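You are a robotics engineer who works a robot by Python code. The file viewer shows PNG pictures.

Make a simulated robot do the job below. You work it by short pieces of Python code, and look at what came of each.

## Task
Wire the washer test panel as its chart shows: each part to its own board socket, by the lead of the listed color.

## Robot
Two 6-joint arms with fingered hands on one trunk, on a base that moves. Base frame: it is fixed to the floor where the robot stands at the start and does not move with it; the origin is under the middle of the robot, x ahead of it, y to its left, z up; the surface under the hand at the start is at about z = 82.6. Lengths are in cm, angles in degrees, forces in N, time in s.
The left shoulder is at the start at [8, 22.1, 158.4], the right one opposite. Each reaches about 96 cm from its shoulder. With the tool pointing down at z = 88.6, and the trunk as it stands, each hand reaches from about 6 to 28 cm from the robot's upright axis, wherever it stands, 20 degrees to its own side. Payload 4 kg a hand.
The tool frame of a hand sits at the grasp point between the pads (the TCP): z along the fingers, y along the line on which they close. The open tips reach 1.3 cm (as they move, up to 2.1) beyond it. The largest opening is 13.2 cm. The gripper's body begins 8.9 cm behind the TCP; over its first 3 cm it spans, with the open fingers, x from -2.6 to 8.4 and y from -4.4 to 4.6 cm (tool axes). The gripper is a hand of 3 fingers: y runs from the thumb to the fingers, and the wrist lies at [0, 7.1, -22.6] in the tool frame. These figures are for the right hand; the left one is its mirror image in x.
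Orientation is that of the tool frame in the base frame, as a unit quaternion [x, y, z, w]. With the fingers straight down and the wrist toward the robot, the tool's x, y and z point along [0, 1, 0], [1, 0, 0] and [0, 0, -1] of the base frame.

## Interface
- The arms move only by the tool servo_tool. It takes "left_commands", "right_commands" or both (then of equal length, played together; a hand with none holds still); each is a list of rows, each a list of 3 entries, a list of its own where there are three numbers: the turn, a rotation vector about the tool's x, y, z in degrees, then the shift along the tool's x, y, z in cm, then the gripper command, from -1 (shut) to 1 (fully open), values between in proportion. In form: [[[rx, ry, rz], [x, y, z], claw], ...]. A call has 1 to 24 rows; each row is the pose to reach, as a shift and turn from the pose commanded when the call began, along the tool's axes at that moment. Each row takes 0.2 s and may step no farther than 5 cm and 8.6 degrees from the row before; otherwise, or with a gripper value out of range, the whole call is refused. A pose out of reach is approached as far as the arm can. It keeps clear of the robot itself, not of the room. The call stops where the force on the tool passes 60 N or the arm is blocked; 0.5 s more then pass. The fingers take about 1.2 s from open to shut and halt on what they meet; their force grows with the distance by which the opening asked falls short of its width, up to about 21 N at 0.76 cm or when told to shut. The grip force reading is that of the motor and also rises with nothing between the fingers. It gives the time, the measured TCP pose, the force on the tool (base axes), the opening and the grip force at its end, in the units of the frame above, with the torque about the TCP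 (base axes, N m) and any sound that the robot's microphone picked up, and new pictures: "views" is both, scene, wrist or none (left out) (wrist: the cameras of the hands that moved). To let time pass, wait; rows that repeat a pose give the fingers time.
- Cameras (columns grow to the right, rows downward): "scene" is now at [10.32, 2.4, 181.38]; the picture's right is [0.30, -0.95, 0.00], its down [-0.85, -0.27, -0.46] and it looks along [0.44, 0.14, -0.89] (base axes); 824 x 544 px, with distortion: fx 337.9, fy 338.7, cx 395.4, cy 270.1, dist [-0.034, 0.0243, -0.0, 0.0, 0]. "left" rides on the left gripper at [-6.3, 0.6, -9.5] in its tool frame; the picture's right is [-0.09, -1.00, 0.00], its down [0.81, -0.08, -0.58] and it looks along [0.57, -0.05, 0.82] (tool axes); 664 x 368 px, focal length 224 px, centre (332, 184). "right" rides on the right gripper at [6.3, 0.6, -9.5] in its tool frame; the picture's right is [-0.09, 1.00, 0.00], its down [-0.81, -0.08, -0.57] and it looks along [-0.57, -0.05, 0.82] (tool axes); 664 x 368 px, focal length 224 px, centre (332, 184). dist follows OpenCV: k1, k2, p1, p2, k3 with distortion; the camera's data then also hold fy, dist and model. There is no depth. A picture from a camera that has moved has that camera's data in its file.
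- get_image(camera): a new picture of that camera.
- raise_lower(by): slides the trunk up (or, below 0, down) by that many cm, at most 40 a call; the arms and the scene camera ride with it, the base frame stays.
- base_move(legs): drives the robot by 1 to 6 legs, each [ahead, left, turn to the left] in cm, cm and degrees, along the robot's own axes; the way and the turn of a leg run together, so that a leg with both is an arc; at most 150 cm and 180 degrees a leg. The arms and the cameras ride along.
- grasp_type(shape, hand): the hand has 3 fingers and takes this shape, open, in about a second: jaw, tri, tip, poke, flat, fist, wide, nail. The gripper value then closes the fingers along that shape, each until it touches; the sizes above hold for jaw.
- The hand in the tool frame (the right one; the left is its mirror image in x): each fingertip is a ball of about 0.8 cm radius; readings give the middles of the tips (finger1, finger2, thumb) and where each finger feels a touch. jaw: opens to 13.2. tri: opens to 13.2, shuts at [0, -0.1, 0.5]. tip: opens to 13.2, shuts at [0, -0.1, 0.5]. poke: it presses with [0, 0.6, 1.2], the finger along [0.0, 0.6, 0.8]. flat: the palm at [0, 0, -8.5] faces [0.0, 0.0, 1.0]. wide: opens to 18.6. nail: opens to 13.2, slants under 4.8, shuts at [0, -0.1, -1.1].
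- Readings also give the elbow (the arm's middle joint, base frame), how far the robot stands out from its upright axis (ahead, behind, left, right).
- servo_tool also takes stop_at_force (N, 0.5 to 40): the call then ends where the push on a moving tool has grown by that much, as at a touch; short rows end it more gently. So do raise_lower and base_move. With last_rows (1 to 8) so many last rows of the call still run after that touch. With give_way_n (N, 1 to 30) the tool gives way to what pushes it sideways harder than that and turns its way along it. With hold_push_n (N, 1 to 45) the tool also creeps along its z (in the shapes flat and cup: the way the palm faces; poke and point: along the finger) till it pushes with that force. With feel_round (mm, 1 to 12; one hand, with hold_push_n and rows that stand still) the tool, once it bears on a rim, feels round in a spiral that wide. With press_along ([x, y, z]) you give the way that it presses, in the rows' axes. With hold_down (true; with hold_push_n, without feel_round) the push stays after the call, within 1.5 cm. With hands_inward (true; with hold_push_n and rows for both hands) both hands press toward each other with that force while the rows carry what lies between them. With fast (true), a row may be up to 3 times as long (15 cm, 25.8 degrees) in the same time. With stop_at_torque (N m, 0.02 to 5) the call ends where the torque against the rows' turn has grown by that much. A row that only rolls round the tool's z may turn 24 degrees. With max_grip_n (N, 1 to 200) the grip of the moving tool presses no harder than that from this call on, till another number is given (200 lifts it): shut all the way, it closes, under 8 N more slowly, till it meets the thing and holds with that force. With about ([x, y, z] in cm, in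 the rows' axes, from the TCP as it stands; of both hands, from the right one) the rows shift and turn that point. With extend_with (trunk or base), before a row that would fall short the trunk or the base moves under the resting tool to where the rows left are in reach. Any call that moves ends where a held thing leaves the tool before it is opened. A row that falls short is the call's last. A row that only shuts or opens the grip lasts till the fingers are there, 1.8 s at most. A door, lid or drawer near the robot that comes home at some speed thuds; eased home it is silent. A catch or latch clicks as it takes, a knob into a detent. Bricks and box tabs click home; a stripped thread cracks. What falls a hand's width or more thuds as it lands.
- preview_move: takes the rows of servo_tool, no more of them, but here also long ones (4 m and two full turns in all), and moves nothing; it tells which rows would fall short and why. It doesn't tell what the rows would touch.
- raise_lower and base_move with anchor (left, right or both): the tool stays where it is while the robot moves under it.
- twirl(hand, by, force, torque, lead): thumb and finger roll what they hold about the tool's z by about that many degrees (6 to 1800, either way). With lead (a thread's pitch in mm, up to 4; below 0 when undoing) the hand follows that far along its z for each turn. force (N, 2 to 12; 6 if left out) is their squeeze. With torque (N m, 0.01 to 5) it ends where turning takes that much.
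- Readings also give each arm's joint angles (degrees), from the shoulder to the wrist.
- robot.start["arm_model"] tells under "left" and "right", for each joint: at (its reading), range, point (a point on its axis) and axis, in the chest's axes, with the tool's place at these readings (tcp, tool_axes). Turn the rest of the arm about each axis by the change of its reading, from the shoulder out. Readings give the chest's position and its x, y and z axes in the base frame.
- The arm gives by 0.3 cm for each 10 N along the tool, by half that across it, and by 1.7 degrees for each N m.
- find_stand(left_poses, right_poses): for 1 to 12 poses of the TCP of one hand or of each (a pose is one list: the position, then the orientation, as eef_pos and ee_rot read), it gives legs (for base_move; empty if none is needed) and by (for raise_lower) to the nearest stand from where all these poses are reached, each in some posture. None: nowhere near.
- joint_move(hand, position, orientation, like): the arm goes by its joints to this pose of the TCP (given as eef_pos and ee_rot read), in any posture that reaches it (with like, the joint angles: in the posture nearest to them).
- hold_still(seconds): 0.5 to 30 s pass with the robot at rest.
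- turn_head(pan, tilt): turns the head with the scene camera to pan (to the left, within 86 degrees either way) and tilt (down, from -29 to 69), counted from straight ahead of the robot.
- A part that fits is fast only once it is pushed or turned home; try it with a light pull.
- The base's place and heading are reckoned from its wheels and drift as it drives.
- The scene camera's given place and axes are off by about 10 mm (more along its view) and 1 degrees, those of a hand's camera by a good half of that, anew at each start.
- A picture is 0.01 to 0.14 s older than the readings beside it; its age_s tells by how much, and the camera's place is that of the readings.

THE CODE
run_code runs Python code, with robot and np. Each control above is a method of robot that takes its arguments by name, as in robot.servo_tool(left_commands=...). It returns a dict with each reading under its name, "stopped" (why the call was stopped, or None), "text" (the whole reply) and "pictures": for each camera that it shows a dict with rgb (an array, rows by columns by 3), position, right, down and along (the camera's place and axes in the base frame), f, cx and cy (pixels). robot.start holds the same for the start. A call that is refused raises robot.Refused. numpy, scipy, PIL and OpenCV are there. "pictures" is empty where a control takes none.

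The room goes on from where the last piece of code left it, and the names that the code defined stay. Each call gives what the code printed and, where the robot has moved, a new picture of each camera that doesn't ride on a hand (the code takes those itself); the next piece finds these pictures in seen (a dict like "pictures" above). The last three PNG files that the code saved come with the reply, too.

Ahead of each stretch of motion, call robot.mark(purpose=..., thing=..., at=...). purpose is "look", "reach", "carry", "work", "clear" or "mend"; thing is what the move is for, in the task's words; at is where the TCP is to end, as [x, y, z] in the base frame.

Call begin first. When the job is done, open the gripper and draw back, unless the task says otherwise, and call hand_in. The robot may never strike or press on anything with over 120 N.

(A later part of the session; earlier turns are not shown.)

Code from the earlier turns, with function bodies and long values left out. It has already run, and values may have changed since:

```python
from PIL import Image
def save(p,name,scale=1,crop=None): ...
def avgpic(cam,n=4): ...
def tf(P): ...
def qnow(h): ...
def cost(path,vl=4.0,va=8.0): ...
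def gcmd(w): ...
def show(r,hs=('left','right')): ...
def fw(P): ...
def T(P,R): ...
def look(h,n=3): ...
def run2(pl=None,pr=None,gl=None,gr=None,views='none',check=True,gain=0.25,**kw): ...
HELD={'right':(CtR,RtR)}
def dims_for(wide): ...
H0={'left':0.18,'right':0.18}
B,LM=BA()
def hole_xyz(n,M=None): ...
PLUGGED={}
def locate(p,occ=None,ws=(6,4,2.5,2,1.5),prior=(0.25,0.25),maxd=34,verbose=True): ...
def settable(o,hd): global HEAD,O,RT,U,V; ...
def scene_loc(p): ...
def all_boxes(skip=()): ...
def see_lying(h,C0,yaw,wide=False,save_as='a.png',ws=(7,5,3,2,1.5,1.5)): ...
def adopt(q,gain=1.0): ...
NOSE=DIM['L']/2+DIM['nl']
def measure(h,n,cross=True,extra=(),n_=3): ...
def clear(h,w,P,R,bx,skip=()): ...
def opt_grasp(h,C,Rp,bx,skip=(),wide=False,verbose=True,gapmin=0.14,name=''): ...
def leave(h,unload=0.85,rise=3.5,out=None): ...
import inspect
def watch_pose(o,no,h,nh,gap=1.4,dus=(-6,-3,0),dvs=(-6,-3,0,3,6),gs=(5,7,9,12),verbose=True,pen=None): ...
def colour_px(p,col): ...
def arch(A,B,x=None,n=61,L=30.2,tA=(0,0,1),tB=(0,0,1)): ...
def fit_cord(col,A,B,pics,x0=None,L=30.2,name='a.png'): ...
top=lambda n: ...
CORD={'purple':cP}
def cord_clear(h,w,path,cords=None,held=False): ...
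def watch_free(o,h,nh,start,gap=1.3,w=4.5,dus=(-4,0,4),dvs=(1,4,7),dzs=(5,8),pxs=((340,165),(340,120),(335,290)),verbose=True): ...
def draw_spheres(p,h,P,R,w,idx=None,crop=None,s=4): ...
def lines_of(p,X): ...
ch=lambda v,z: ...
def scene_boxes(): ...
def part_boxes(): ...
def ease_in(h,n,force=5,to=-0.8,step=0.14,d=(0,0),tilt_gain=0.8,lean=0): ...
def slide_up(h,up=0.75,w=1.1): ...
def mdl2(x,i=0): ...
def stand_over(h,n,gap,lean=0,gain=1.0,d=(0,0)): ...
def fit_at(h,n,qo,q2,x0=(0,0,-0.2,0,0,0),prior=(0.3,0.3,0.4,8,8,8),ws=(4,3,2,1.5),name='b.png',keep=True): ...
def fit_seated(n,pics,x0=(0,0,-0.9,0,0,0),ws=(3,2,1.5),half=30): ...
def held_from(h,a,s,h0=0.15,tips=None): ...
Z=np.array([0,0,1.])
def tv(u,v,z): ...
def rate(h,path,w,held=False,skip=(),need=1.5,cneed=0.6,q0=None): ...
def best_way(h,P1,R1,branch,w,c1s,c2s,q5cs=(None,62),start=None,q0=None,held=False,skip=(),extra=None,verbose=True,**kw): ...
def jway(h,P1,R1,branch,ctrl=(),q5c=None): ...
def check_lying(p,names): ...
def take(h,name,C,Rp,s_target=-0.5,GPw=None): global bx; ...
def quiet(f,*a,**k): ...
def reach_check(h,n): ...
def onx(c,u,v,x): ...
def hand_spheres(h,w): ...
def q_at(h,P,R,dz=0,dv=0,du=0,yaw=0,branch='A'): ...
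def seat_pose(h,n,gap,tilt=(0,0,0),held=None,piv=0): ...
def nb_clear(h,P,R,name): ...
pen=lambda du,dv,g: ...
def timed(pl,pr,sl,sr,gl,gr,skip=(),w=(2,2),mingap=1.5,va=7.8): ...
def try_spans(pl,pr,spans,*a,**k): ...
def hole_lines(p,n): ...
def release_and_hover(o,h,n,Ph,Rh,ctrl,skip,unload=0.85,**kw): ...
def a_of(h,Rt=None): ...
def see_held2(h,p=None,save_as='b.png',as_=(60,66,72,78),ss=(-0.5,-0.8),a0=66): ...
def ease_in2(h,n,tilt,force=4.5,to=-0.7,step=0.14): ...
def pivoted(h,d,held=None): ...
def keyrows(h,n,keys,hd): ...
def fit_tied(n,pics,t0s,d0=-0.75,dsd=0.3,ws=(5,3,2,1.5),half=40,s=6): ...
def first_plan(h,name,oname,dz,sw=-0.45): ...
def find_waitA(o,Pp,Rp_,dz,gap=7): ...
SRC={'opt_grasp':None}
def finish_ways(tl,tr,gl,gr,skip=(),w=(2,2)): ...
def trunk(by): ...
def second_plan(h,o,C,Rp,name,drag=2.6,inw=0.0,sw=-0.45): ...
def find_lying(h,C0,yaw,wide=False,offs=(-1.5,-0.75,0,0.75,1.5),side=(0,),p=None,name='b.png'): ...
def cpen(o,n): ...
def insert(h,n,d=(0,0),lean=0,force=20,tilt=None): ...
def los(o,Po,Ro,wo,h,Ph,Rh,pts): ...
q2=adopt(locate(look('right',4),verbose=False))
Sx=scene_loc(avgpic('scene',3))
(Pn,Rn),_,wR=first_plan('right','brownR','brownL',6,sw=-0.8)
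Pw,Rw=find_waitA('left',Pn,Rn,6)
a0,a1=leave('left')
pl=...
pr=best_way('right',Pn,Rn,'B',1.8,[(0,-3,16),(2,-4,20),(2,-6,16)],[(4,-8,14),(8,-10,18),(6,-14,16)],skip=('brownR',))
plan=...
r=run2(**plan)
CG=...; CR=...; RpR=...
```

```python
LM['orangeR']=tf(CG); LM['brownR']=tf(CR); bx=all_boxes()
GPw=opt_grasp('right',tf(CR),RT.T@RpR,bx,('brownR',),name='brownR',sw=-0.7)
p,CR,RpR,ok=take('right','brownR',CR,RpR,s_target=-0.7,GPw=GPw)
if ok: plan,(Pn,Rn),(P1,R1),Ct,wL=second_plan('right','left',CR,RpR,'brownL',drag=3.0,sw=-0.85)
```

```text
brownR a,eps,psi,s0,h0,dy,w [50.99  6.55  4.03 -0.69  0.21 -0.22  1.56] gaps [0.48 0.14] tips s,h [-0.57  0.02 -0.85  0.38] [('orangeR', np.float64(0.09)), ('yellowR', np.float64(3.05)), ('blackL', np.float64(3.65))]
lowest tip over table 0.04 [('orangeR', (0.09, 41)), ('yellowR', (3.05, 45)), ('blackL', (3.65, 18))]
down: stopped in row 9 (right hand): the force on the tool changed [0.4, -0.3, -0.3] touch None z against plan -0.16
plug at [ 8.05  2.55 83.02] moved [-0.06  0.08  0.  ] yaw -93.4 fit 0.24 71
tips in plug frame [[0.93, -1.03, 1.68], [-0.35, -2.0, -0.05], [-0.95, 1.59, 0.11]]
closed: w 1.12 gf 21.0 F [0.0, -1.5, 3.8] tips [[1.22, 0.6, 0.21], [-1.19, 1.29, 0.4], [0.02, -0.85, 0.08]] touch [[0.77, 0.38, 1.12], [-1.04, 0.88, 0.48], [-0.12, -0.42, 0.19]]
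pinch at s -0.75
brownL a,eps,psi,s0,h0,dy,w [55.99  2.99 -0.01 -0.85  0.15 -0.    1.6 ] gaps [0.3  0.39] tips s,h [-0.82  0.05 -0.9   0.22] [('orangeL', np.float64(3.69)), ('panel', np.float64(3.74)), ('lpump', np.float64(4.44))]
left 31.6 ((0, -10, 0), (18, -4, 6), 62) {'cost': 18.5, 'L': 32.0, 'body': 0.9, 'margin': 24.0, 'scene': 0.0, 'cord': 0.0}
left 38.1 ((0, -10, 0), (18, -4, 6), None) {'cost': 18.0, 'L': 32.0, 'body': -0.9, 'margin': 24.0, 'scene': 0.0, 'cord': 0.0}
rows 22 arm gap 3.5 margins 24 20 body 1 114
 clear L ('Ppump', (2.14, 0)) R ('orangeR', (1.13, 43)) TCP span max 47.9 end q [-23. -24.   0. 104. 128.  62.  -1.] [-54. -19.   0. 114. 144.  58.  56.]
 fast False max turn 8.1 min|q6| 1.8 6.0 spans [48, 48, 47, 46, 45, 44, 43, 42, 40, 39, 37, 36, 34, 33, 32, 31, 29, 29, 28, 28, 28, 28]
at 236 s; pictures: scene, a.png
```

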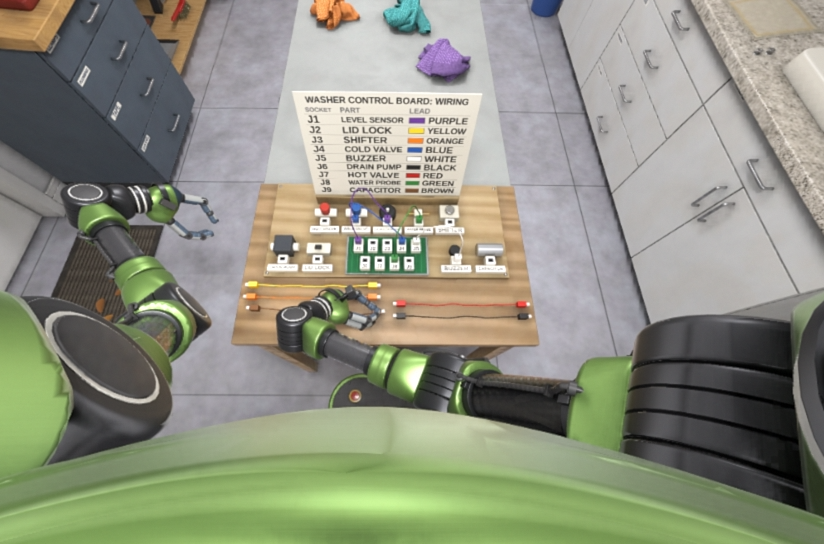

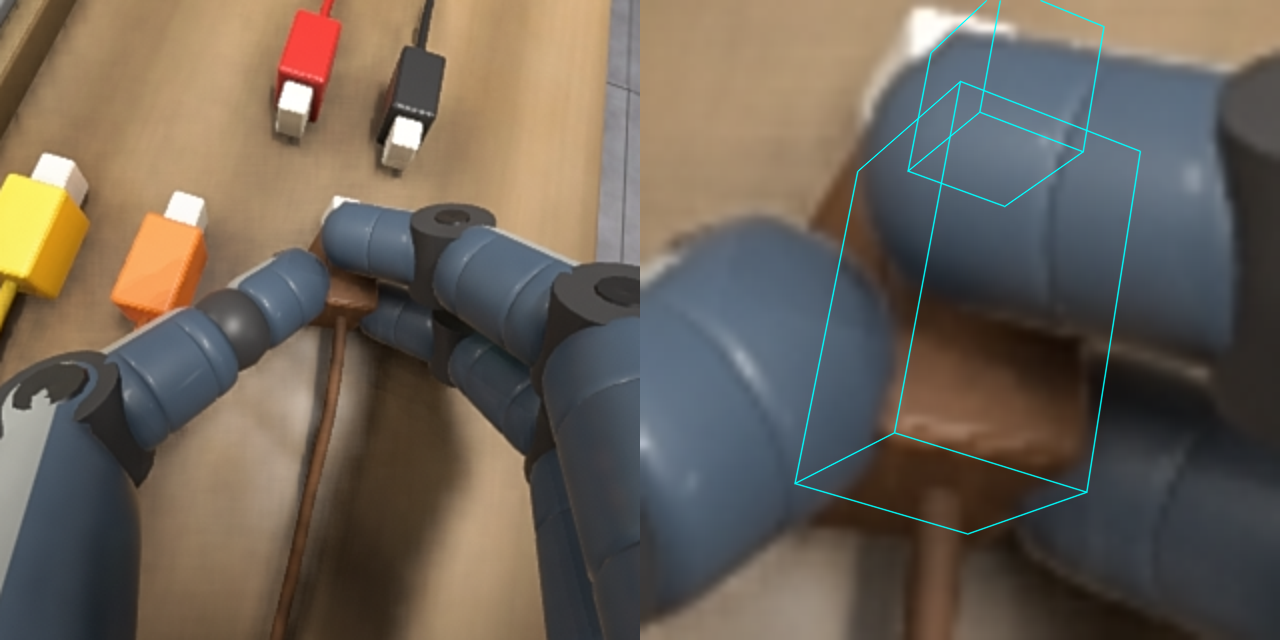

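```python
src=inspect.getsource(second_plan).replace("[(-2,-3*s,0),(-6,-8*s,0),(0,-10*s,0)],[(10,0,7),(18,-4*s,6),(6,-3*s,9)],q5cs=(None,62)","[(0,-10*s,0),(4,-14*s,1),(2,-18*s,1)],[(18,-4*s,7),(18,-8*s,7),(22,-4*s,7)],q5cs=(62,55)"); exec(src); SRC['second_plan']=src
plan,(Pn,Rn),(P1,R1),Ct,wL=second_plan('right','left',CR,RpR,'brownL',drag=3.0,sw=-0.85)
robot.mark(purpose='reach',thing='brown lead, second plug',at=[float(x) for x in Pn])
r=run2(**plan); show(r)
if not any('out of reach' in k for k in r): p,CL,RpL=find_lying('left',fw(Ct),HEAD+88)
```

```text
brownL a,eps,psi,s0,h0,dy,w [55.99  2.99 -0.01 -0.85  0.15 -0.    1.6 ] gaps [0.3  0.39] tips s,h [-0.82  0.05 -0.9   0.22] [('orangeL', np.float64(3.69)), ('panel', np.float64(3.74)), ('lpump', np.float64(4.44))]
left 21.5 ((4, -14, 1), (18, -8, 7), 62) {'cost': 18.6, 'L': 37.0, 'body': 8.1, 'margin': 24.0, 'scene': 0.0, 'cord': 0.0}
left 21.5 ((2, -18, 1), (18, -8, 7), 62) {'cost': 18.5, 'L': 37.0, 'body': 4.0, 'margin': 24.0, 'scene': 0.0, 'cord': 0.0}
rows 22 arm gap 3.5 margins 24 20 body 9 114
 clear L ('Ppump', (2.19, 0)) R ('orangeR', (1.13, 43)) TCP span max 47.9 end q [-23. -24.   0. 104. 128.  62.  -1.] [-54. -19.   0. 114. 144.  58.  56.]
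 fast False max turn 8.1 min|q6| 1.8 6.0 spans [48, 48, 47, 46, 45, 43, 41, 39, 37, 35, 34, 32, 31, 30, 29, 28, 27, 27, 27, 27, 28, 28]
t 241.6 stopped None
left TCP(table) [ 9.22 30.13 86.49] F [0.9, 0.2, 0.3] w 1.61 gf 0.1 q [-23.1, -24.6, 0.0, 104.3, 128.0, 61.7, -0.3] tips [[-1.21, 1.68, 0.52], [1.18, 1.71, 0.43], [0.05, -1.82, 0.35]]
right TCP(table) [ 8.08  1.87 88.25] F [-0.5, 0.3, 0.0] w 0.9 gf 21.4 q [-53.9, -18.9, 0.0, 113.8, 144.9, 57.2, 55.4] tips [[1.24, 0.44, 0.38], [-1.22, 1.29, 0.42], [0.01, -0.93, 0.23]]
   right_touch : [[0.71, 0.18, 1.28], [-0.83, 0.81, 0.33], [-0.24, -0.37, 0.25]]
   left joints allow a turn about the tool's z of : [70.0, -100.0]
   right joints allow a turn about the tool's z of : [90.0, -20.0]
plug at [ 8.96 32.01 83.02] yaw 87.2 fit 0.17 106 [250, 250, 109, 101, 78]
at 242 s; pictures: scene, b.png
```

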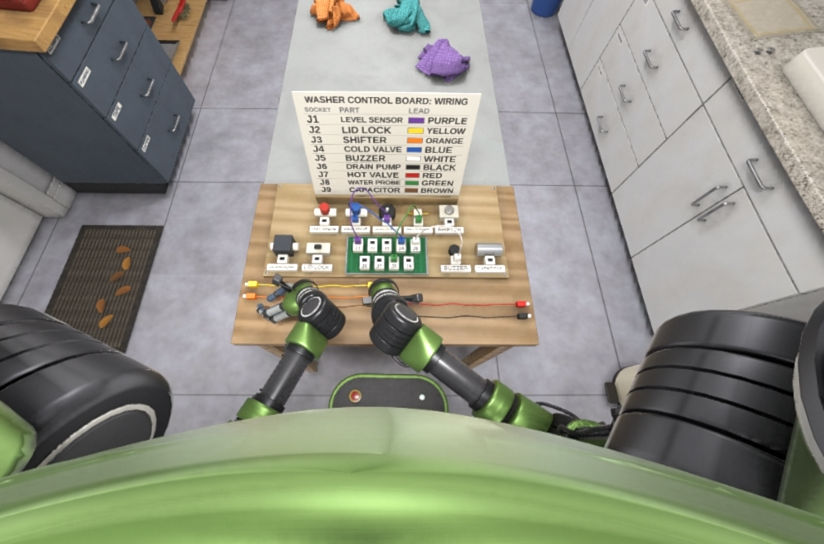

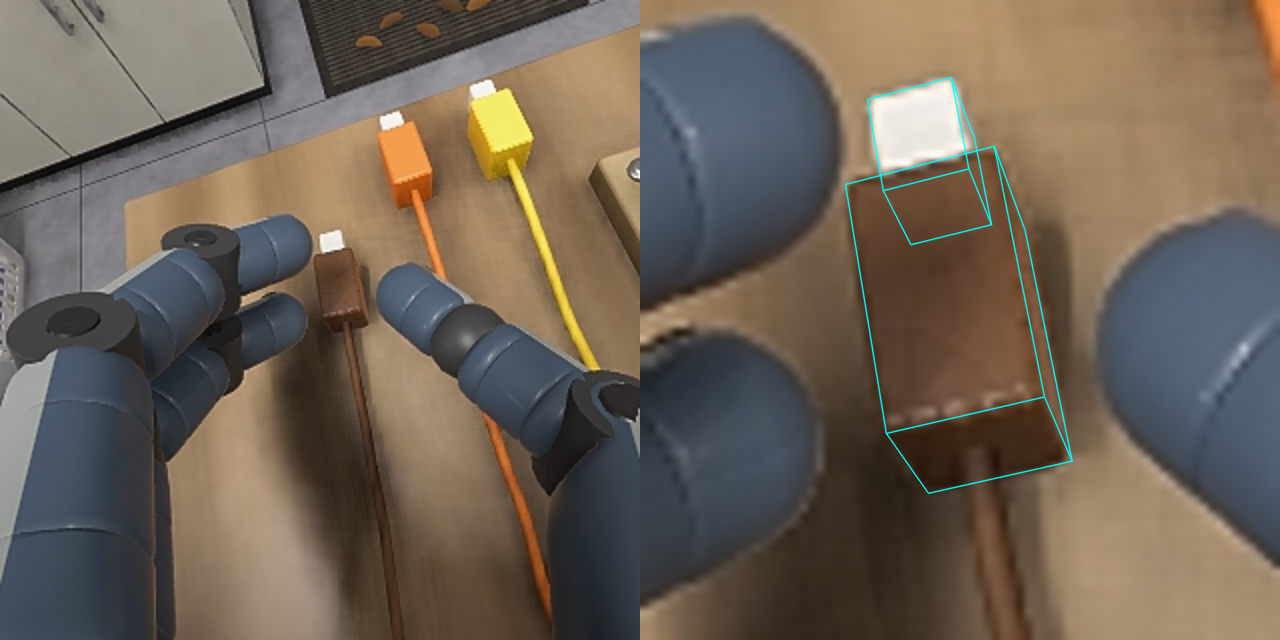

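```python
LM['brownL']=tf(CL); bx=all_boxes()
GPw=opt_grasp('left',tf(CL),RT.T@RpL,bx,('brownL',),name='brownL',sw=-0.85)
p,CL,RpL,ok=take('left','brownL',CL,RpL,s_target=-0.88,GPw=GPw)
```

```text
brownL a,eps,psi,s0,h0,dy,w [55.99  2.99 -0.01 -0.85  0.15 -0.    1.6 ] gaps [0.3  0.39] tips s,h [-0.82  0.05 -0.9   0.22] [('orangeL', np.float64(3.49)), ('panel', np.float64(4.09)), ('lpump', np.float64(4.8))]
lowest tip over table 0.06 [('orangeL', (3.49, 36)), ('panel', (4.09, 47)), ('lpump', (4.8, 47))]
down: stopped in row 10 (left hand): the force on the tool changed [0.5, -0.8, 2.8] touch [None, None, [0.5, -1.89, 1.53]] z against plan -0.11
plug at [ 8.89 31.9  83.02] moved [-0.07 -0.12  0.  ] yaw 86.9 fit 0.33 94
tips in plug frame [[0.52, 0.73, 1.98], [-0.75, 1.68, 0.19], [-0.96, -1.92, 0.07]]
closed: w 1.17 gf 20.2 F [-0.5, -0.4, 1.8] tips [[-1.24, 0.5, 0.13], [1.16, 1.38, 0.46], [-0.02, -0.89, 0.16]] touch [[-0.73, 0.29, 1.07], [0.84, 0.93, 0.45], [0.31, -0.4, 0.13]]
pinch at s -0.89
at 246 s; pictures: scene, a.png
```

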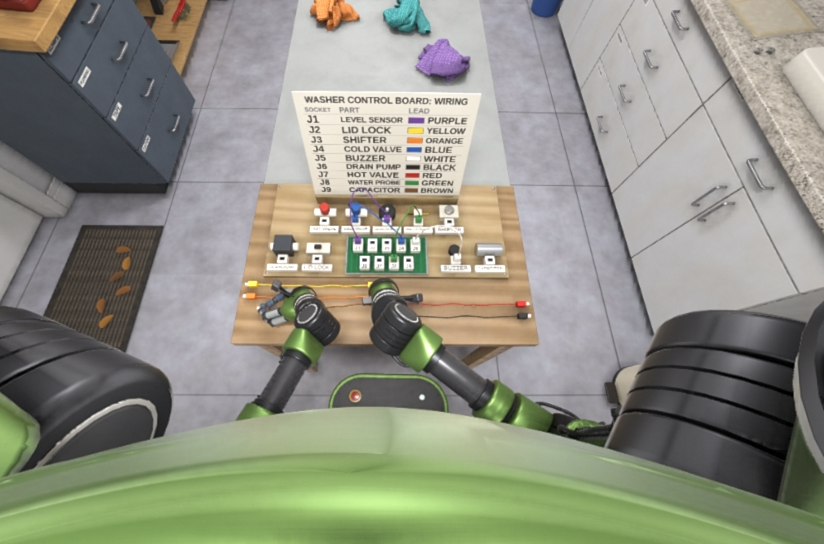

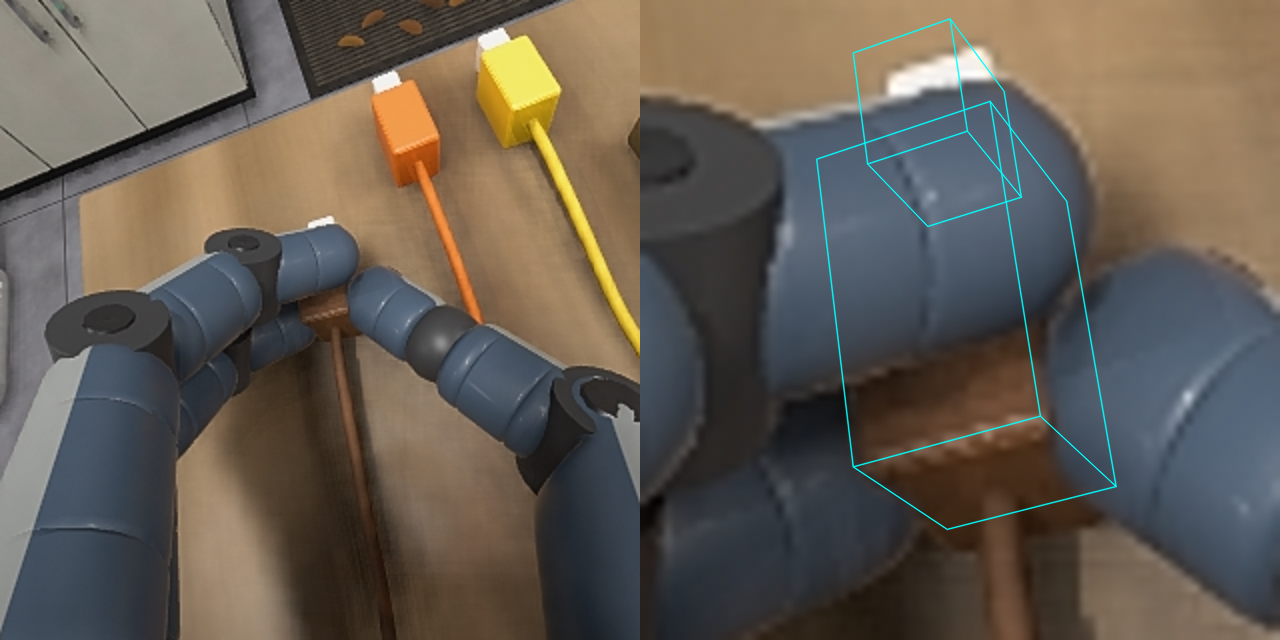

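```python
COL='brown'; H0['left']=H0['right']=0.2
robot.mark(purpose='carry',thing='brown lead to capacitor and J9',at=[float(x) for x in fw(hole_xyz('cap')+[0,0,4])])
r=trunk(11.5); print(r['left_gripper_force'],r['right_gripper_force'],r['left_fingertips'],r['right_fingertips'],r['trunk travel left (down, up)'])
HELD['left']=held_from('left',63,-0.85,0.2); HELD['right']=held_from('right',63,-0.75,0.2)
pq=see_held2('left',save_as='b.png',a0=63); pq=see_held2('right',save_as='c.png',a0=63)
hd=held_from('left',64,-0.85,0.2)
for g,t,d,yaw in((1,13,0,0),(-0.3,13,0,0),(-0.85,10,0,0),(-0.85,4,11,0),(-0.85,4,11,-2.5),(-0.85,6,7,-2),(-0.85,5,9,-2)):
    P1,R1=seat_pose('left','J9',g,(t,0,yaw),pivoted('left',d,hd)); print((g,t,d,yaw),nb_clear('left',P1,R1,'plJ8'),q_at('left',P1,R1).round(0),clear('left',0.8,*T(P1,R1),bx)[1:3])
```

```text
trunk [24.19, 19.26, 158.16] None
left [-0.02  0.13 -0.04]
right [-0.04 -0.14  0.05]
18.0 9.7 [[-1.21, 0.35, 0.21], [1.2, 1.22, 0.48], [-0.04, -0.92, 0.21]] [[1.15, 0.59, 0.2], [-1.18, 1.2, 0.38], [0.04, -1.18, 0.41]] [-83.5, 0.5]
score 10.5 scale 0.961 sd [0.08 0.04 0.12 2.56 7.79 1.77] n 14 med px 0.1 a 61.0    tips in plug frame [[0.04, -0.7, 1.66], [-0.77, 1.21, 0.13], [-0.66, -1.28, 0.19]] nose tip in tool [-0.62  0.43  2.85] 
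score 8.1 scale 0.955 sd [0.05 0.05 0.1  1.56 1.18 1.89] n 19 med px 0.33 a 62.7    tips in plug frame [[-0.07, 0.24, 1.98], [-0.78, -1.36, 0.31], [-0.67, 1.32, 0.28]] nose tip in tool [0.38 0.38 3.01] 
(1, 13, 0, 0) 1.82 [-27.   6.   0.  73.  18. -39. 175.] [('plJ5', (2.8, 39)), ('J9', (2.95, 18))]
(-0.3, 13, 0, 0) 0.9 [-27.   7.   0.  70.  19. -37. 173.] [('J9', (1.65, 18)), ('plJ5', (1.86, 41))]
(-0.85, 10, 0, 0) 0.28 [-25.   7.   0.  69.  26. -35. 168.] [('J9', (1.05, 18)), ('J4', (1.47, 18))]
(-0.85, 4, 11, 0) 0.31 [-27.   7.   0.  69.  16. -37. 175.] [('J9', (1.2, 18)), ('plJ5', (1.58, 43))]
(-0.85, 4, 11, -2.5) 0.31 [-27.   8.   0.  69.  19. -38. 170.] [('J9', (1.2, 18)), ('J4', (1.56, 18))]
(-0.85, 6, 7, -2) 0.3 [-26.   7.   0.  69.  22. -37. 168.] [('J9', (1.15, 18)), ('J4', (1.52, 18))]
(-0.85, 5, 9, -2) 0.31 [-26.   8.   0.  69.  20. -37. 170.] [('J9', (1.17, 18)), ('J4', (1.55, 18))]
at 248 s; pictures: scene, b.png, c.png
```

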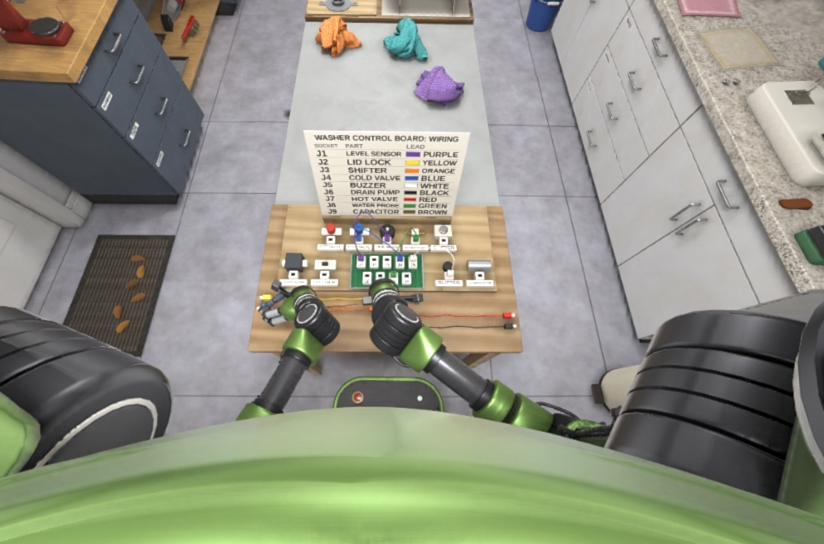

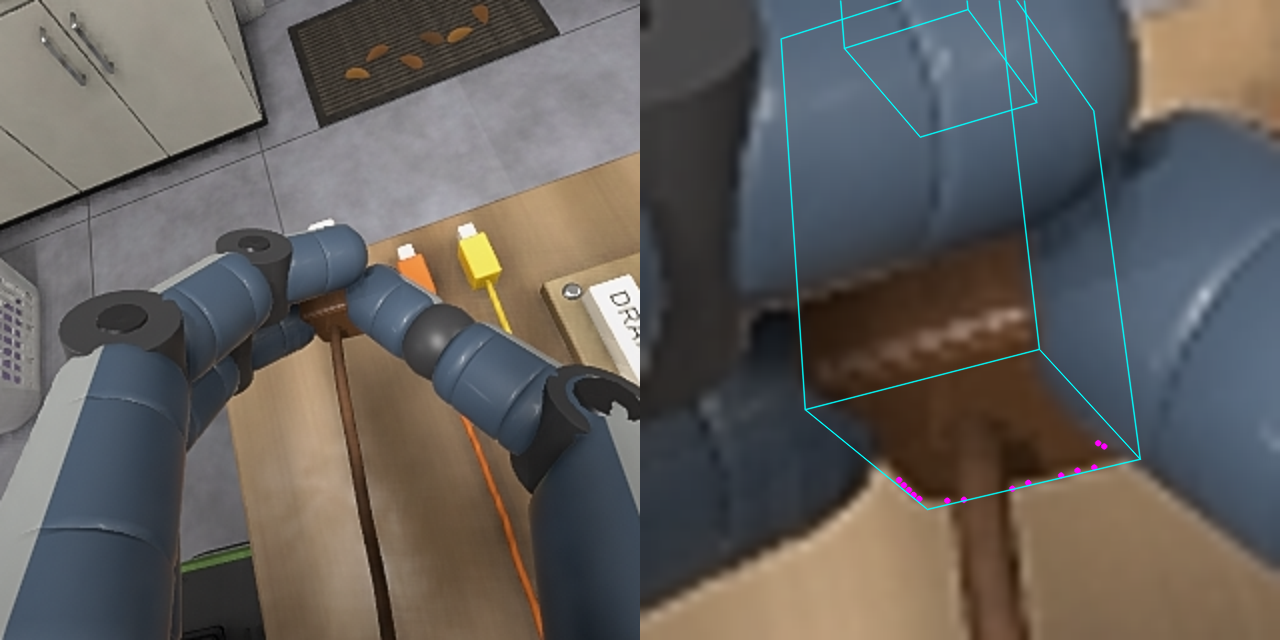

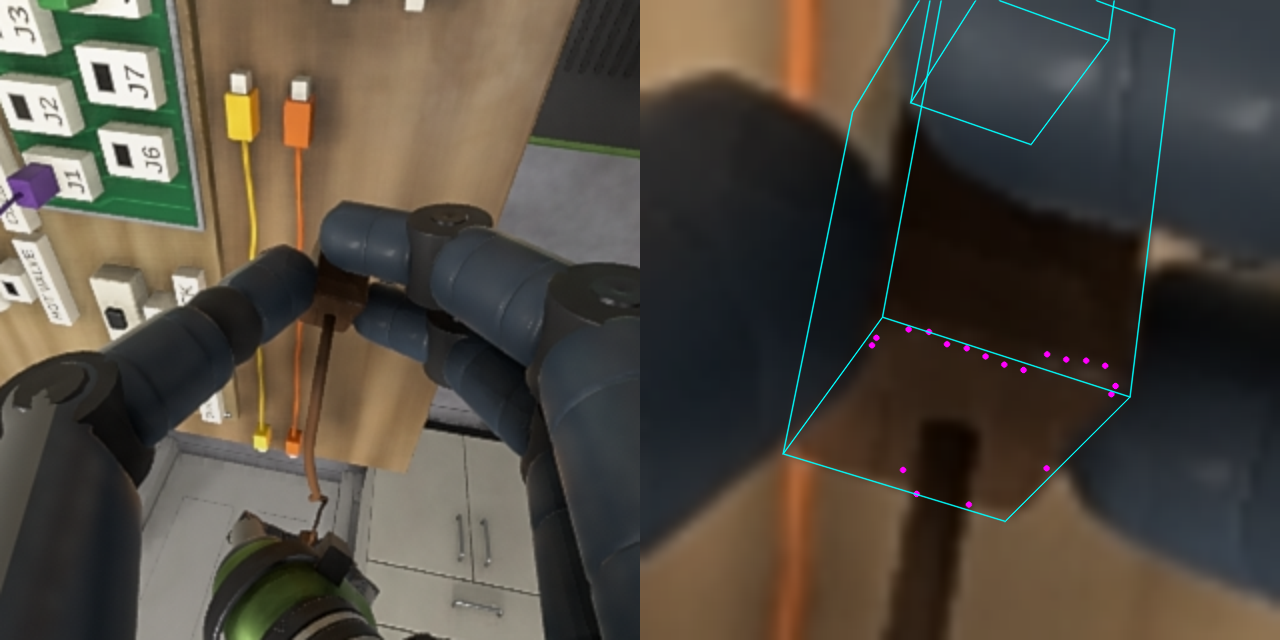

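```python
HELD['left']=held_from('left',63,-0.8,0.2); HELD['right']=held_from('right',63,-0.75,0.2)
PR1,RR1=watch_pose('right','cap','left','J9',dus=(-9,-6,-3),dvs=(-12,-9,-6),gs=(3,6,9),pen=cpen('right','cap'))
PL1,RL1=seat_pose('left','J9',1.4,(9,0,-1.5)); print(q_at('left',PL1,RL1).round(0))
pl=best_way('left',PL1,RL1,'A',0.8,[(2,-8,2),(3,-14,2),(0,-16,0)],[(-5,4,7),(-6,0,6),(-4,8,8)],held=True,q5cs=(62,None))
pr=best_way('right',PR1,RR1,'A',0.8,[(2,-5,1),(4,-10,0)],[(-2,4,5),(0,0,5)],held=True,q5cs=(None,62))
nl,nr=[int(np.ceil(cost(x,4.2,7.8)[-1]))+1 for x in(pl,pr)]; print(nl,nr)
plan=try_spans(pl,pr,[((0,nl),(nl-nr-2,nl-2)),((0,nl),(nl-nr,nl)),((0,nl+1),(nl-nr,nl+1))],-1,-1,skip=('table',),w=(0.8,0.8))
print([c[0] for c in cord_clear('right',0.8,plan['pr'],held=True)],[c[0] for c in cord_clear('left',0.8,plan['pl'],held=True)])
```

```text
(np.float64(8.6), -9, -12, 3, np.float64(1.32), [205.0, 159.0], np.float64(22.6), np.float64(10.2), np.float64(14.7), 44)
(np.float64(8.9), -6, -12, 6, np.float64(1.31), [250.0, 142.0], np.float64(23.7), np.float64(10.0), np.float64(13.9), 39)
(np.float64(9.1), -9, -9, 3, np.float64(0.87), [208.0, 174.0], np.float64(25.3), np.float64(12.9), np.float64(17.2), 44)
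(np.float64(9.2), -9, -12, 6, np.float64(1.26), [216.0, 132.0], np.float64(24.1), np.float64(11.1), np.float64(15.4), 40)
(np.float64(9.4), -6, -9, 6, np.float64(0.85), [247.0, 157.0], np.float64(26.2), np.float64(12.8), np.float64(16.5), 42)
(np.float64(9.6), -6, -12, 9, np.float64(1.24), [257.0, 119.0], np.float64(25.5), np.float64(11.5), np.float64(15.1), 35)
[-24.   5.   0.  74.  29. -39. 165.]
left 24.4 ((0, -16, 0), (-5, 4, 7), None) {'cost': 19.6, 'L': 41.0, 'body': 34.4, 'margin': 6.0, 'scene': 0.0, 'cord': 0.61}
left 24.4 ((0, -16, 0), (-4, 8, 8), 62) {'cost': 19.3, 'L': 41.0, 'body': 31.7, 'margin': 6.0, 'scene': 0.0, 'cord': 0.69}
right 11.8 ((4, -10, 0), (-2, 4, 5), None) {'cost': 10.0, 'L': 22.0, 'body': 3.7, 'margin': 19.0, 'scene': 0.0, 'cord': 0.0}
right 12.1 ((2, -5, 1), (-2, 4, 5), None) {'cost': 10.3, 'L': 22.0, 'body': 4.3, 'margin': 19.0, 'scene': 0.0, 'cord': 0.0}
21 12
rows 21 arm gap 5.8 margins 6 19 body 34 4
 clear L ('plJ8', (1.85, 20)) R ('plbuzzer', (6.81, 41)) TCP span max 28.3 end q [-24.   5.   0.  74.  29. -39. 166.] [ 15. -11.   0.  91.  55. -67. 128.]
 fast False max turn 8.2 min|q6| 1.6 5.9 spans [28, 27, 25, 24, 22, 21, 19, 18, 18, 17, 18, 19, 20, 19, 18, 16, 15, 15, 15, 14, 14]
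[9.0, 9.0, 9.0, 9.0, 9.0, 9.0, 9.0, 9.0, 9.0, 9.0, 9.0, 9.0, 8.8, 7.4, 6.4, 5.4, 4.5, 3.8, 3.3, 3.3, 3.3] [9.0, 9.0, 9.0, 9.0, 9.0, 9.0, 9.0, 9.0, 9.0, 9.0, 9.0, 9.0, 9.0, 9.0, 6.0, 3.5, 1.0, -0.9, -0.6, -0.9, -0.7]
at 248 s; pictures: scene
```

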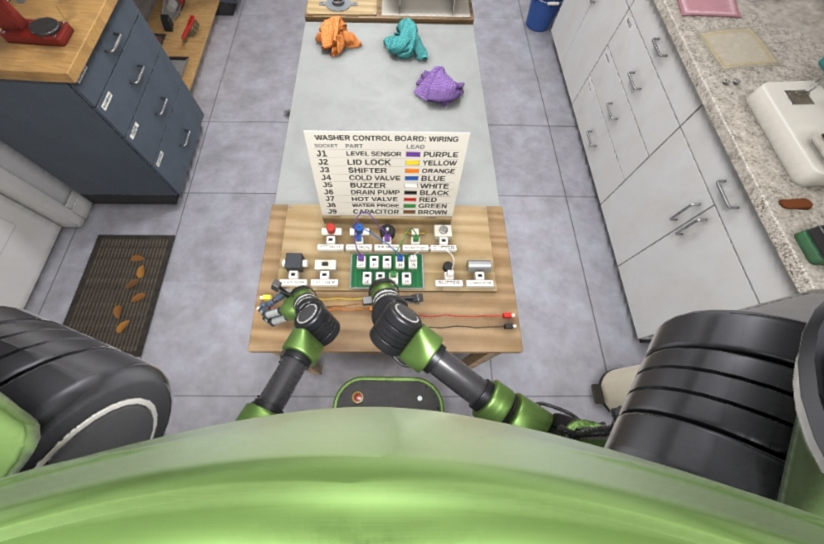

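```python
import inspect
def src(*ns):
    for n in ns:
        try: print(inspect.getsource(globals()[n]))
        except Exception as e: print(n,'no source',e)
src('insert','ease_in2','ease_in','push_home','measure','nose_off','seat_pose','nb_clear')
```

```text
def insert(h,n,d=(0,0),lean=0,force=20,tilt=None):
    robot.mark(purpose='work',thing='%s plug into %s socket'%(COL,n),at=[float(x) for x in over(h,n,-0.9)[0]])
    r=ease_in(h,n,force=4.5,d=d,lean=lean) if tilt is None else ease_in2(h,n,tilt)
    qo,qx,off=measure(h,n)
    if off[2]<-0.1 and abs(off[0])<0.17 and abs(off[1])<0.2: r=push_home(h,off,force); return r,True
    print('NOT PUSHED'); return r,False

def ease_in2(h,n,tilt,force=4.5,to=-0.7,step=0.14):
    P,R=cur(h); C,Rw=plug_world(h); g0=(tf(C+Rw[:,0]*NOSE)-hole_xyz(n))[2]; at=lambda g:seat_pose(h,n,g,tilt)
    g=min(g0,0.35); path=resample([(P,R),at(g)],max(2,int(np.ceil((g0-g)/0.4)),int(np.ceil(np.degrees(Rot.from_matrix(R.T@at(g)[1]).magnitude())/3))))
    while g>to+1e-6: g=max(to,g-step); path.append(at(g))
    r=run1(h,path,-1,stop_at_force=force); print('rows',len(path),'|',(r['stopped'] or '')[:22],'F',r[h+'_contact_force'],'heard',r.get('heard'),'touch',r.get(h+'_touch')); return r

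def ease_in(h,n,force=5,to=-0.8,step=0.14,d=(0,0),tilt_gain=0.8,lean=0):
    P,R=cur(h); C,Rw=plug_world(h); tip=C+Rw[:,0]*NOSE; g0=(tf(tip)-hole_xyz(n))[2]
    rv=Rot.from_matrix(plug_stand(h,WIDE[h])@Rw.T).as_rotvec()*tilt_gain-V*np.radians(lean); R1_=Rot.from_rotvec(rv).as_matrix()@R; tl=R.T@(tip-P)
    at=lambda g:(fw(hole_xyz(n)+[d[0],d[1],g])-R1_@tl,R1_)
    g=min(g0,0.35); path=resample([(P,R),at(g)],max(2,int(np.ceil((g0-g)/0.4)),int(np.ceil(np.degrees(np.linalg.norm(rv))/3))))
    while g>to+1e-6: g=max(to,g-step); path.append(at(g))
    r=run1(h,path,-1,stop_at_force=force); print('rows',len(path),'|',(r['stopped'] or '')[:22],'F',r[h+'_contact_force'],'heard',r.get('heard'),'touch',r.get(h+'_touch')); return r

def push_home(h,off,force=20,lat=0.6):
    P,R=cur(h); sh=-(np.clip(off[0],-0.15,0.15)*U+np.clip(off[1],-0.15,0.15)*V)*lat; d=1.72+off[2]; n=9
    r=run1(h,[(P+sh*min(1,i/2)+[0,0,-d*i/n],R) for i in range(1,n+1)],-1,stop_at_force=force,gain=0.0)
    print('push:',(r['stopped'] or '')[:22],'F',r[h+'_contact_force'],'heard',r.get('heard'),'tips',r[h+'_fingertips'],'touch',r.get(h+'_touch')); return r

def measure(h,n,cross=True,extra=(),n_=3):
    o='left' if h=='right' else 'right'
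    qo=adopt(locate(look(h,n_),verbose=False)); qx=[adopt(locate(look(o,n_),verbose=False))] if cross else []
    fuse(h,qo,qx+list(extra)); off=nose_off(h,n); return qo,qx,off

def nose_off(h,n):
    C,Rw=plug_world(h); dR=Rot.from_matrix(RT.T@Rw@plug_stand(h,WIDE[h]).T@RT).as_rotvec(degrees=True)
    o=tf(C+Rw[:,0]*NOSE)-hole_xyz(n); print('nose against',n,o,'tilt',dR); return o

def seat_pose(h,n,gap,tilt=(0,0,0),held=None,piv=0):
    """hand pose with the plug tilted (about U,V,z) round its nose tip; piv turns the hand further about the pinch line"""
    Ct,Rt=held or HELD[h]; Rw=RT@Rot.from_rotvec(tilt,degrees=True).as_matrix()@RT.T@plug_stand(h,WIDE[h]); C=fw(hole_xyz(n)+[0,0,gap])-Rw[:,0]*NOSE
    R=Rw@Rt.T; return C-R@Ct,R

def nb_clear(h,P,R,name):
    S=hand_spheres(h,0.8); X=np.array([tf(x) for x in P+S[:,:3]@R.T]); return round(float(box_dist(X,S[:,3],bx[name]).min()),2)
at 248 s; pictures: none, as the robot has not moved
```

```python
robot.mark(purpose='carry',thing='brown lead to J9 and cap sockets',at=[float(x) for x in PL1])
r=run2(**plan); show(r)
see_held2('left'); qo,qx,off=measure('left','J9')
print(qnow('left'),qnow('right'))
```

```text
t 252.7 stopped None
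left TCP(table) [22.76 -5.82 89.93] F [0.2, -0.4, 0.2] w 0.66 gf 20.9 q [-23.9, 5.4, 0.0, 73.7, 29.0, -39.3, 165.4] tips [[-1.19, -0.04, 0.05], [1.22, 1.49, 0.65], [-0.05, -0.61, 0.02]]
right TCP(table) [ 14.   -17.18  91.38] F [0.6, -0.3, 0.2] w 0.5 gf 9.2 q [14.9, -11.4, 0.0, 90.6, 54.9, -66.8, 127.2] tips [[1.23, 0.43, 0.23], [-1.16, 1.22, 0.45], [0.0, -1.15, 0.34]]
   left_touch : [None, [0.92, 1.08, 0.46], [0.1, -0.14, 0.27]]
   right_touch : [None, [-0.94, 0.71, 0.49], [-0.27, -0.47, 0.4]]
   left joints allow a turn about the tool's z of : [340.0, 0.0]
   right joints allow a turn about the tool's z of : [30.0, -80.0]
score 13.6 scale 0.963 sd [0.04 0.05 0.09 2.26 0.99 1.79] n 19 med px 0.15 a 65.5    tips in plug frame [[-0.36, -1.36, 1.4], [-0.83, 1.28, 0.25], [-0.9, -1.25, 0.25]] nose tip in tool [-0.53  0.37  3.06] 
left fused: change [-0.   -0.02  0.01  1.19 -2.18 -1.36] k [0.972, 1.044] a 63.0 cross pts [117] tips [[-0.27, -1.31, 1.42], [-0.86, 1.29, 0.25], [-0.86, -1.24, 0.29]]
nose against J9 [ 0.31 -0.04  1.39] tilt [ 7.47 -6.01  3.5 ]
[-23.85   5.54   0.    73.68  29.03 -39.51 165.62] [ 14.92 -11.45   0.    90.87  54.63 -66.83 127.67]
at 253 s; pictures: scene, b.png, a.png
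```

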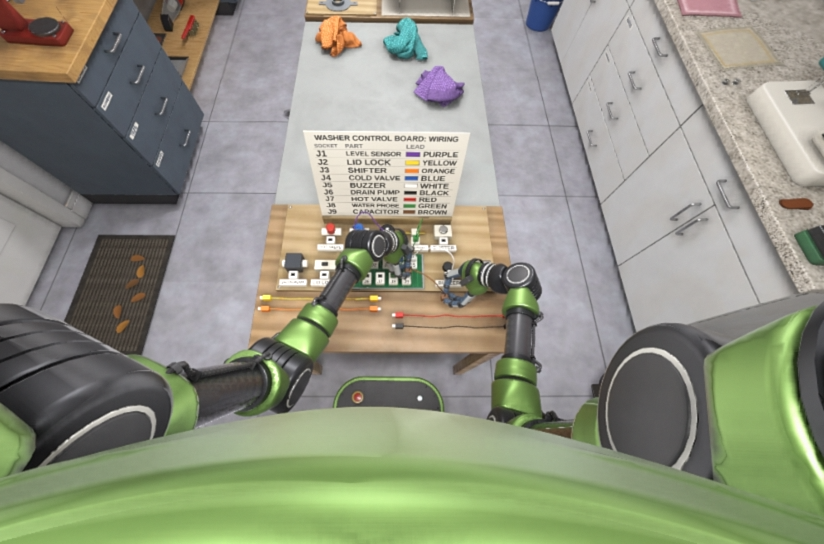

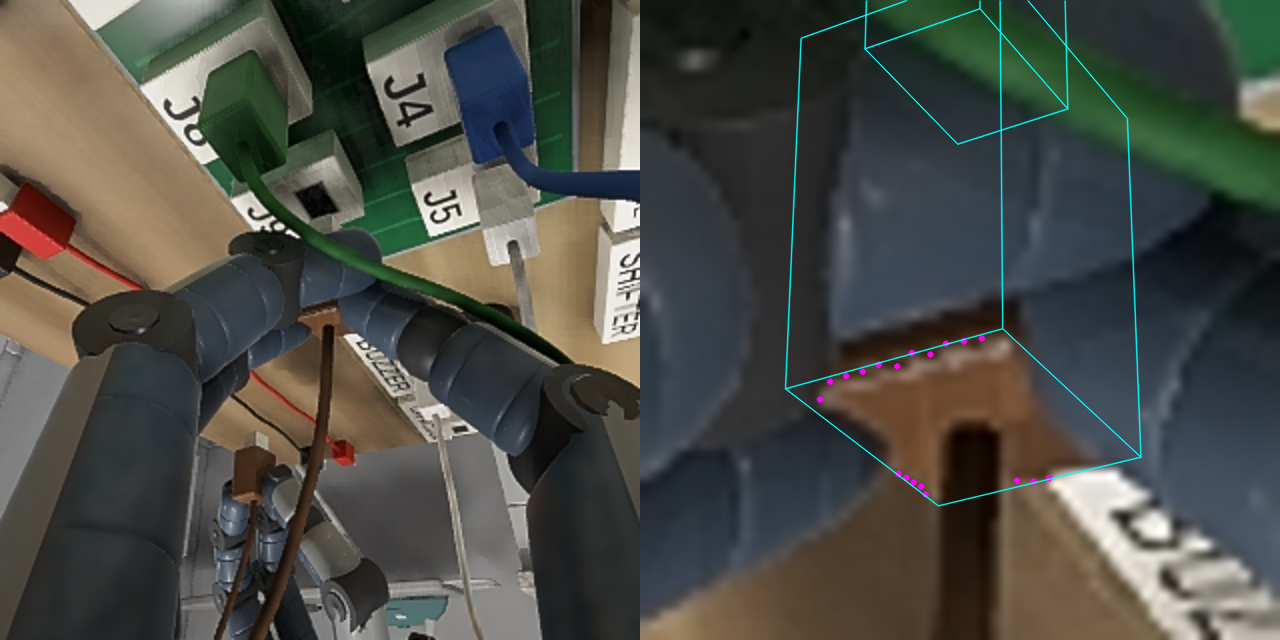

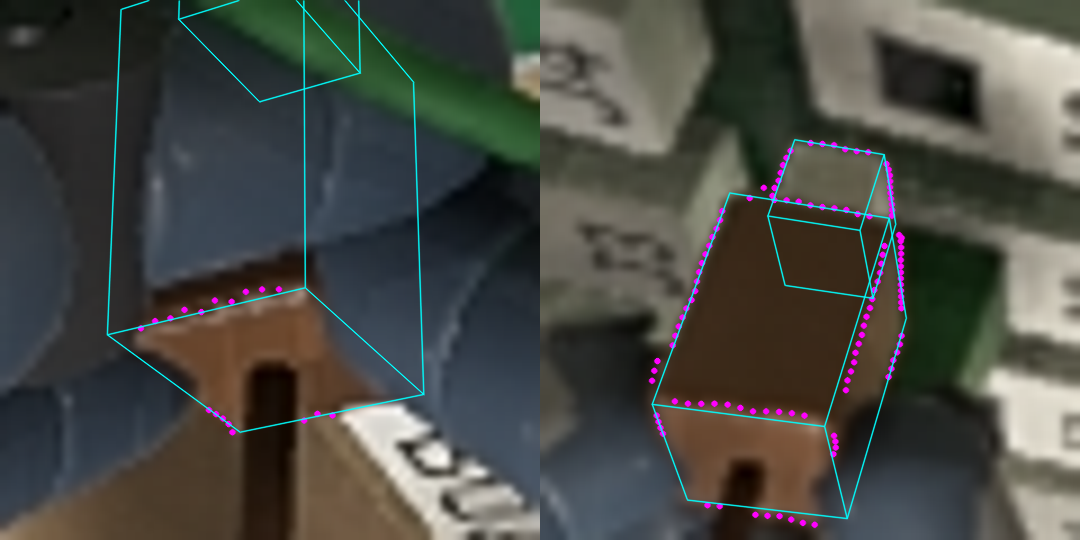

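```python
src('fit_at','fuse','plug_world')
print(NOSE, dims_for(False))
save(qx[0],'c.png',2)
```

```text
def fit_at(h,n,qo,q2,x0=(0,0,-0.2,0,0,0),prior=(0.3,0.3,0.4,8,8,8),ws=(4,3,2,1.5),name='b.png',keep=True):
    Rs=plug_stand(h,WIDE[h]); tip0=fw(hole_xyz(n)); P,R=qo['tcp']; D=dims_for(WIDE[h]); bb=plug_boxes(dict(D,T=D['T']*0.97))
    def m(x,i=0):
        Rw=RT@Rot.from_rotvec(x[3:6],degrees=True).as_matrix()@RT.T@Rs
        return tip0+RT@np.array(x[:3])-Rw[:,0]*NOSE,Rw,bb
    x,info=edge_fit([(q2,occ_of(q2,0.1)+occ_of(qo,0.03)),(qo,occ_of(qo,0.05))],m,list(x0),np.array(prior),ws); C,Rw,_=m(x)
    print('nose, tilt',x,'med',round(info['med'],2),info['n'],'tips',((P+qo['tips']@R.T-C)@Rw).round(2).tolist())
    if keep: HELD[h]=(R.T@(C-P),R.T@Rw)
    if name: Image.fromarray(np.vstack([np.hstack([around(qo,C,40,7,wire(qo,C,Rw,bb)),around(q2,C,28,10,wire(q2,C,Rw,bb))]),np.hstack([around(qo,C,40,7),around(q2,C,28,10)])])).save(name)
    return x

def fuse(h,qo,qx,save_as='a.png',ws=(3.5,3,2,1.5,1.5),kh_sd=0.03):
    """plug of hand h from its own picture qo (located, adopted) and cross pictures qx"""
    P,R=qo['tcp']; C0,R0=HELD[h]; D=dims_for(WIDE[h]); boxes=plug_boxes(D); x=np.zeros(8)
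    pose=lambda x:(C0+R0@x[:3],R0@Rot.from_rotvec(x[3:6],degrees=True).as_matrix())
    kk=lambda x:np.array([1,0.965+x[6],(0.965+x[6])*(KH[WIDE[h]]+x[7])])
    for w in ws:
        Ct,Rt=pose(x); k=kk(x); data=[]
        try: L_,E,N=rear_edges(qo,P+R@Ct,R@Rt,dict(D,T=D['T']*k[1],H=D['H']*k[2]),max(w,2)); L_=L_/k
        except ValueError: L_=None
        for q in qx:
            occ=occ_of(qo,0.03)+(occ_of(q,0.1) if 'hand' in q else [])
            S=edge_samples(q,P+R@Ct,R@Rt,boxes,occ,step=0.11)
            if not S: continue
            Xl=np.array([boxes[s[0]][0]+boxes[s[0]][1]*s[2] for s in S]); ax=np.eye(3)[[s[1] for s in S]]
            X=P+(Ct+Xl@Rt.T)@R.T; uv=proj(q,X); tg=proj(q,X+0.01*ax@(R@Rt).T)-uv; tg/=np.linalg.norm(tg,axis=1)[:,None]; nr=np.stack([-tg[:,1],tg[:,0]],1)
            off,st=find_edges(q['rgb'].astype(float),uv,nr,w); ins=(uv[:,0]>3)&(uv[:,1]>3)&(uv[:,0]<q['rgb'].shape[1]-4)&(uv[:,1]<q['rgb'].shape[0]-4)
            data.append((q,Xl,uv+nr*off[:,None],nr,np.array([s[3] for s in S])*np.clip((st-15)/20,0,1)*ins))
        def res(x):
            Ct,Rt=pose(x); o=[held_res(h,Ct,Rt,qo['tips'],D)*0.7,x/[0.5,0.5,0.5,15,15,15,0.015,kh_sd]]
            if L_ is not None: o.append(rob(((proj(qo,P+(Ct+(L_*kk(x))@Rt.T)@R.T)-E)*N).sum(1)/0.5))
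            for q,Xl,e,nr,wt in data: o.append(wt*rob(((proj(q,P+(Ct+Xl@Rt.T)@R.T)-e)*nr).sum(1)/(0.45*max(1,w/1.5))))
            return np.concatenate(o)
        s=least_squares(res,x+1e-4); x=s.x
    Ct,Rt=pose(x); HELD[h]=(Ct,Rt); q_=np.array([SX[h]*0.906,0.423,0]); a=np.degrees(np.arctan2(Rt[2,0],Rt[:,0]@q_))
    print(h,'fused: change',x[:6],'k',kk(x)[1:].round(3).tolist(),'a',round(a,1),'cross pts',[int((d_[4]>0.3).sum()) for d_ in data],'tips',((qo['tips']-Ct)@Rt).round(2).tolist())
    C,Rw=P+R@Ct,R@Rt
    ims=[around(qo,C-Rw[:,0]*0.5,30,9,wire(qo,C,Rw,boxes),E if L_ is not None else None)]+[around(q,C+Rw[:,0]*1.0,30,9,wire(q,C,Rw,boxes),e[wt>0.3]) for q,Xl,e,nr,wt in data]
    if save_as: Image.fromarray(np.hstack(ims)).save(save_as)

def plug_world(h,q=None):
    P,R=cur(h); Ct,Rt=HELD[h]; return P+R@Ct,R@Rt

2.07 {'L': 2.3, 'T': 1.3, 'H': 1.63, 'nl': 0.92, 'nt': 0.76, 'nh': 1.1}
at 253 s; pictures: c.png
```

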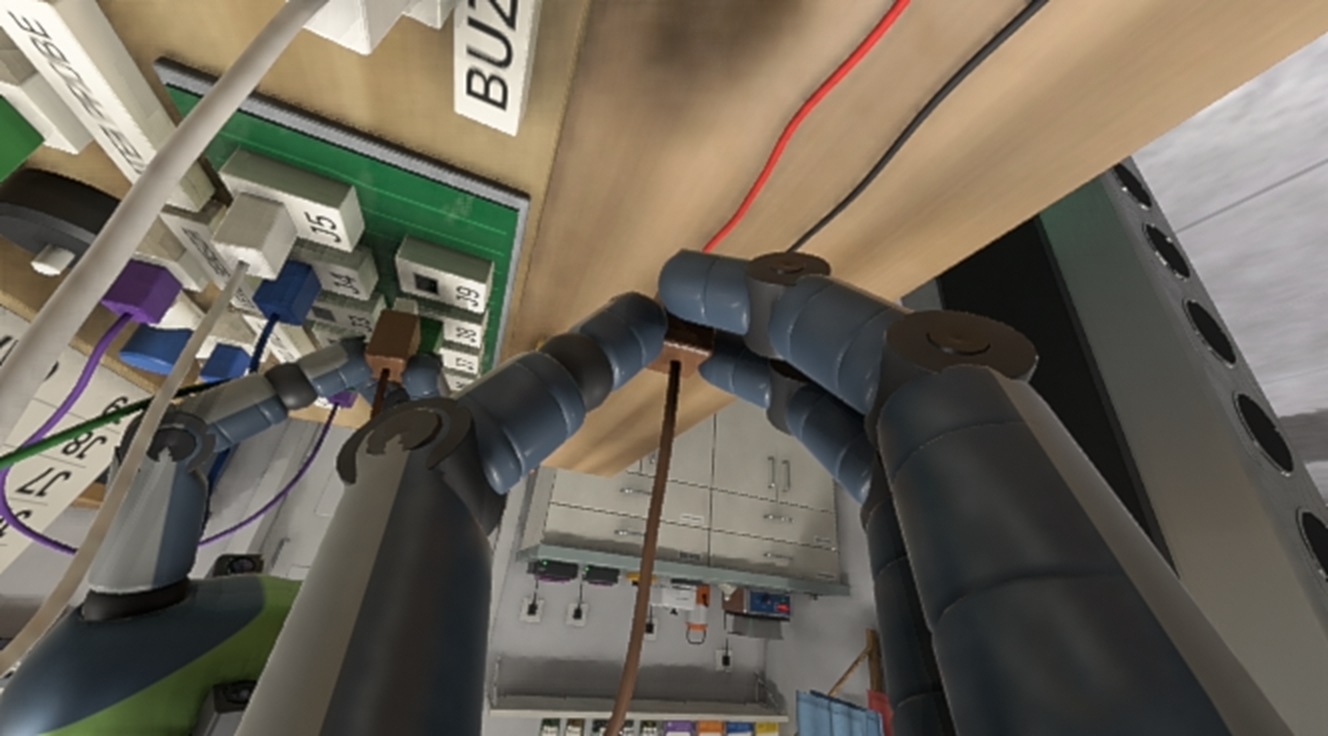

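```python
H0=HELD['left']
x=fit_at('left','J9',qo,qx[0],x0=(0.31,-0.04,1.39,7.5,-6,3.5),keep=False)
x=fit_at('left','J9',qo,qx[0],x0=tuple(x),keep=False,ws=(3,2,1.5,1.2))
```

```text
nose, tilt [ 0.31  0.03  1.38  8.8  -6.11  5.6 ] med 0.18 102 tips [[-0.25, -1.35, 1.37], [-0.87, 1.29, 0.3], [-0.87, -1.24, 0.26]]
nose, tilt [ 0.32  0.03  1.38  8.82 -6.21  5.79] med 0.14 91 tips [[-0.25, -1.36, 1.37], [-0.87, 1.29, 0.31], [-0.87, -1.25, 0.26]]
at 253 s; pictures: b.png
```

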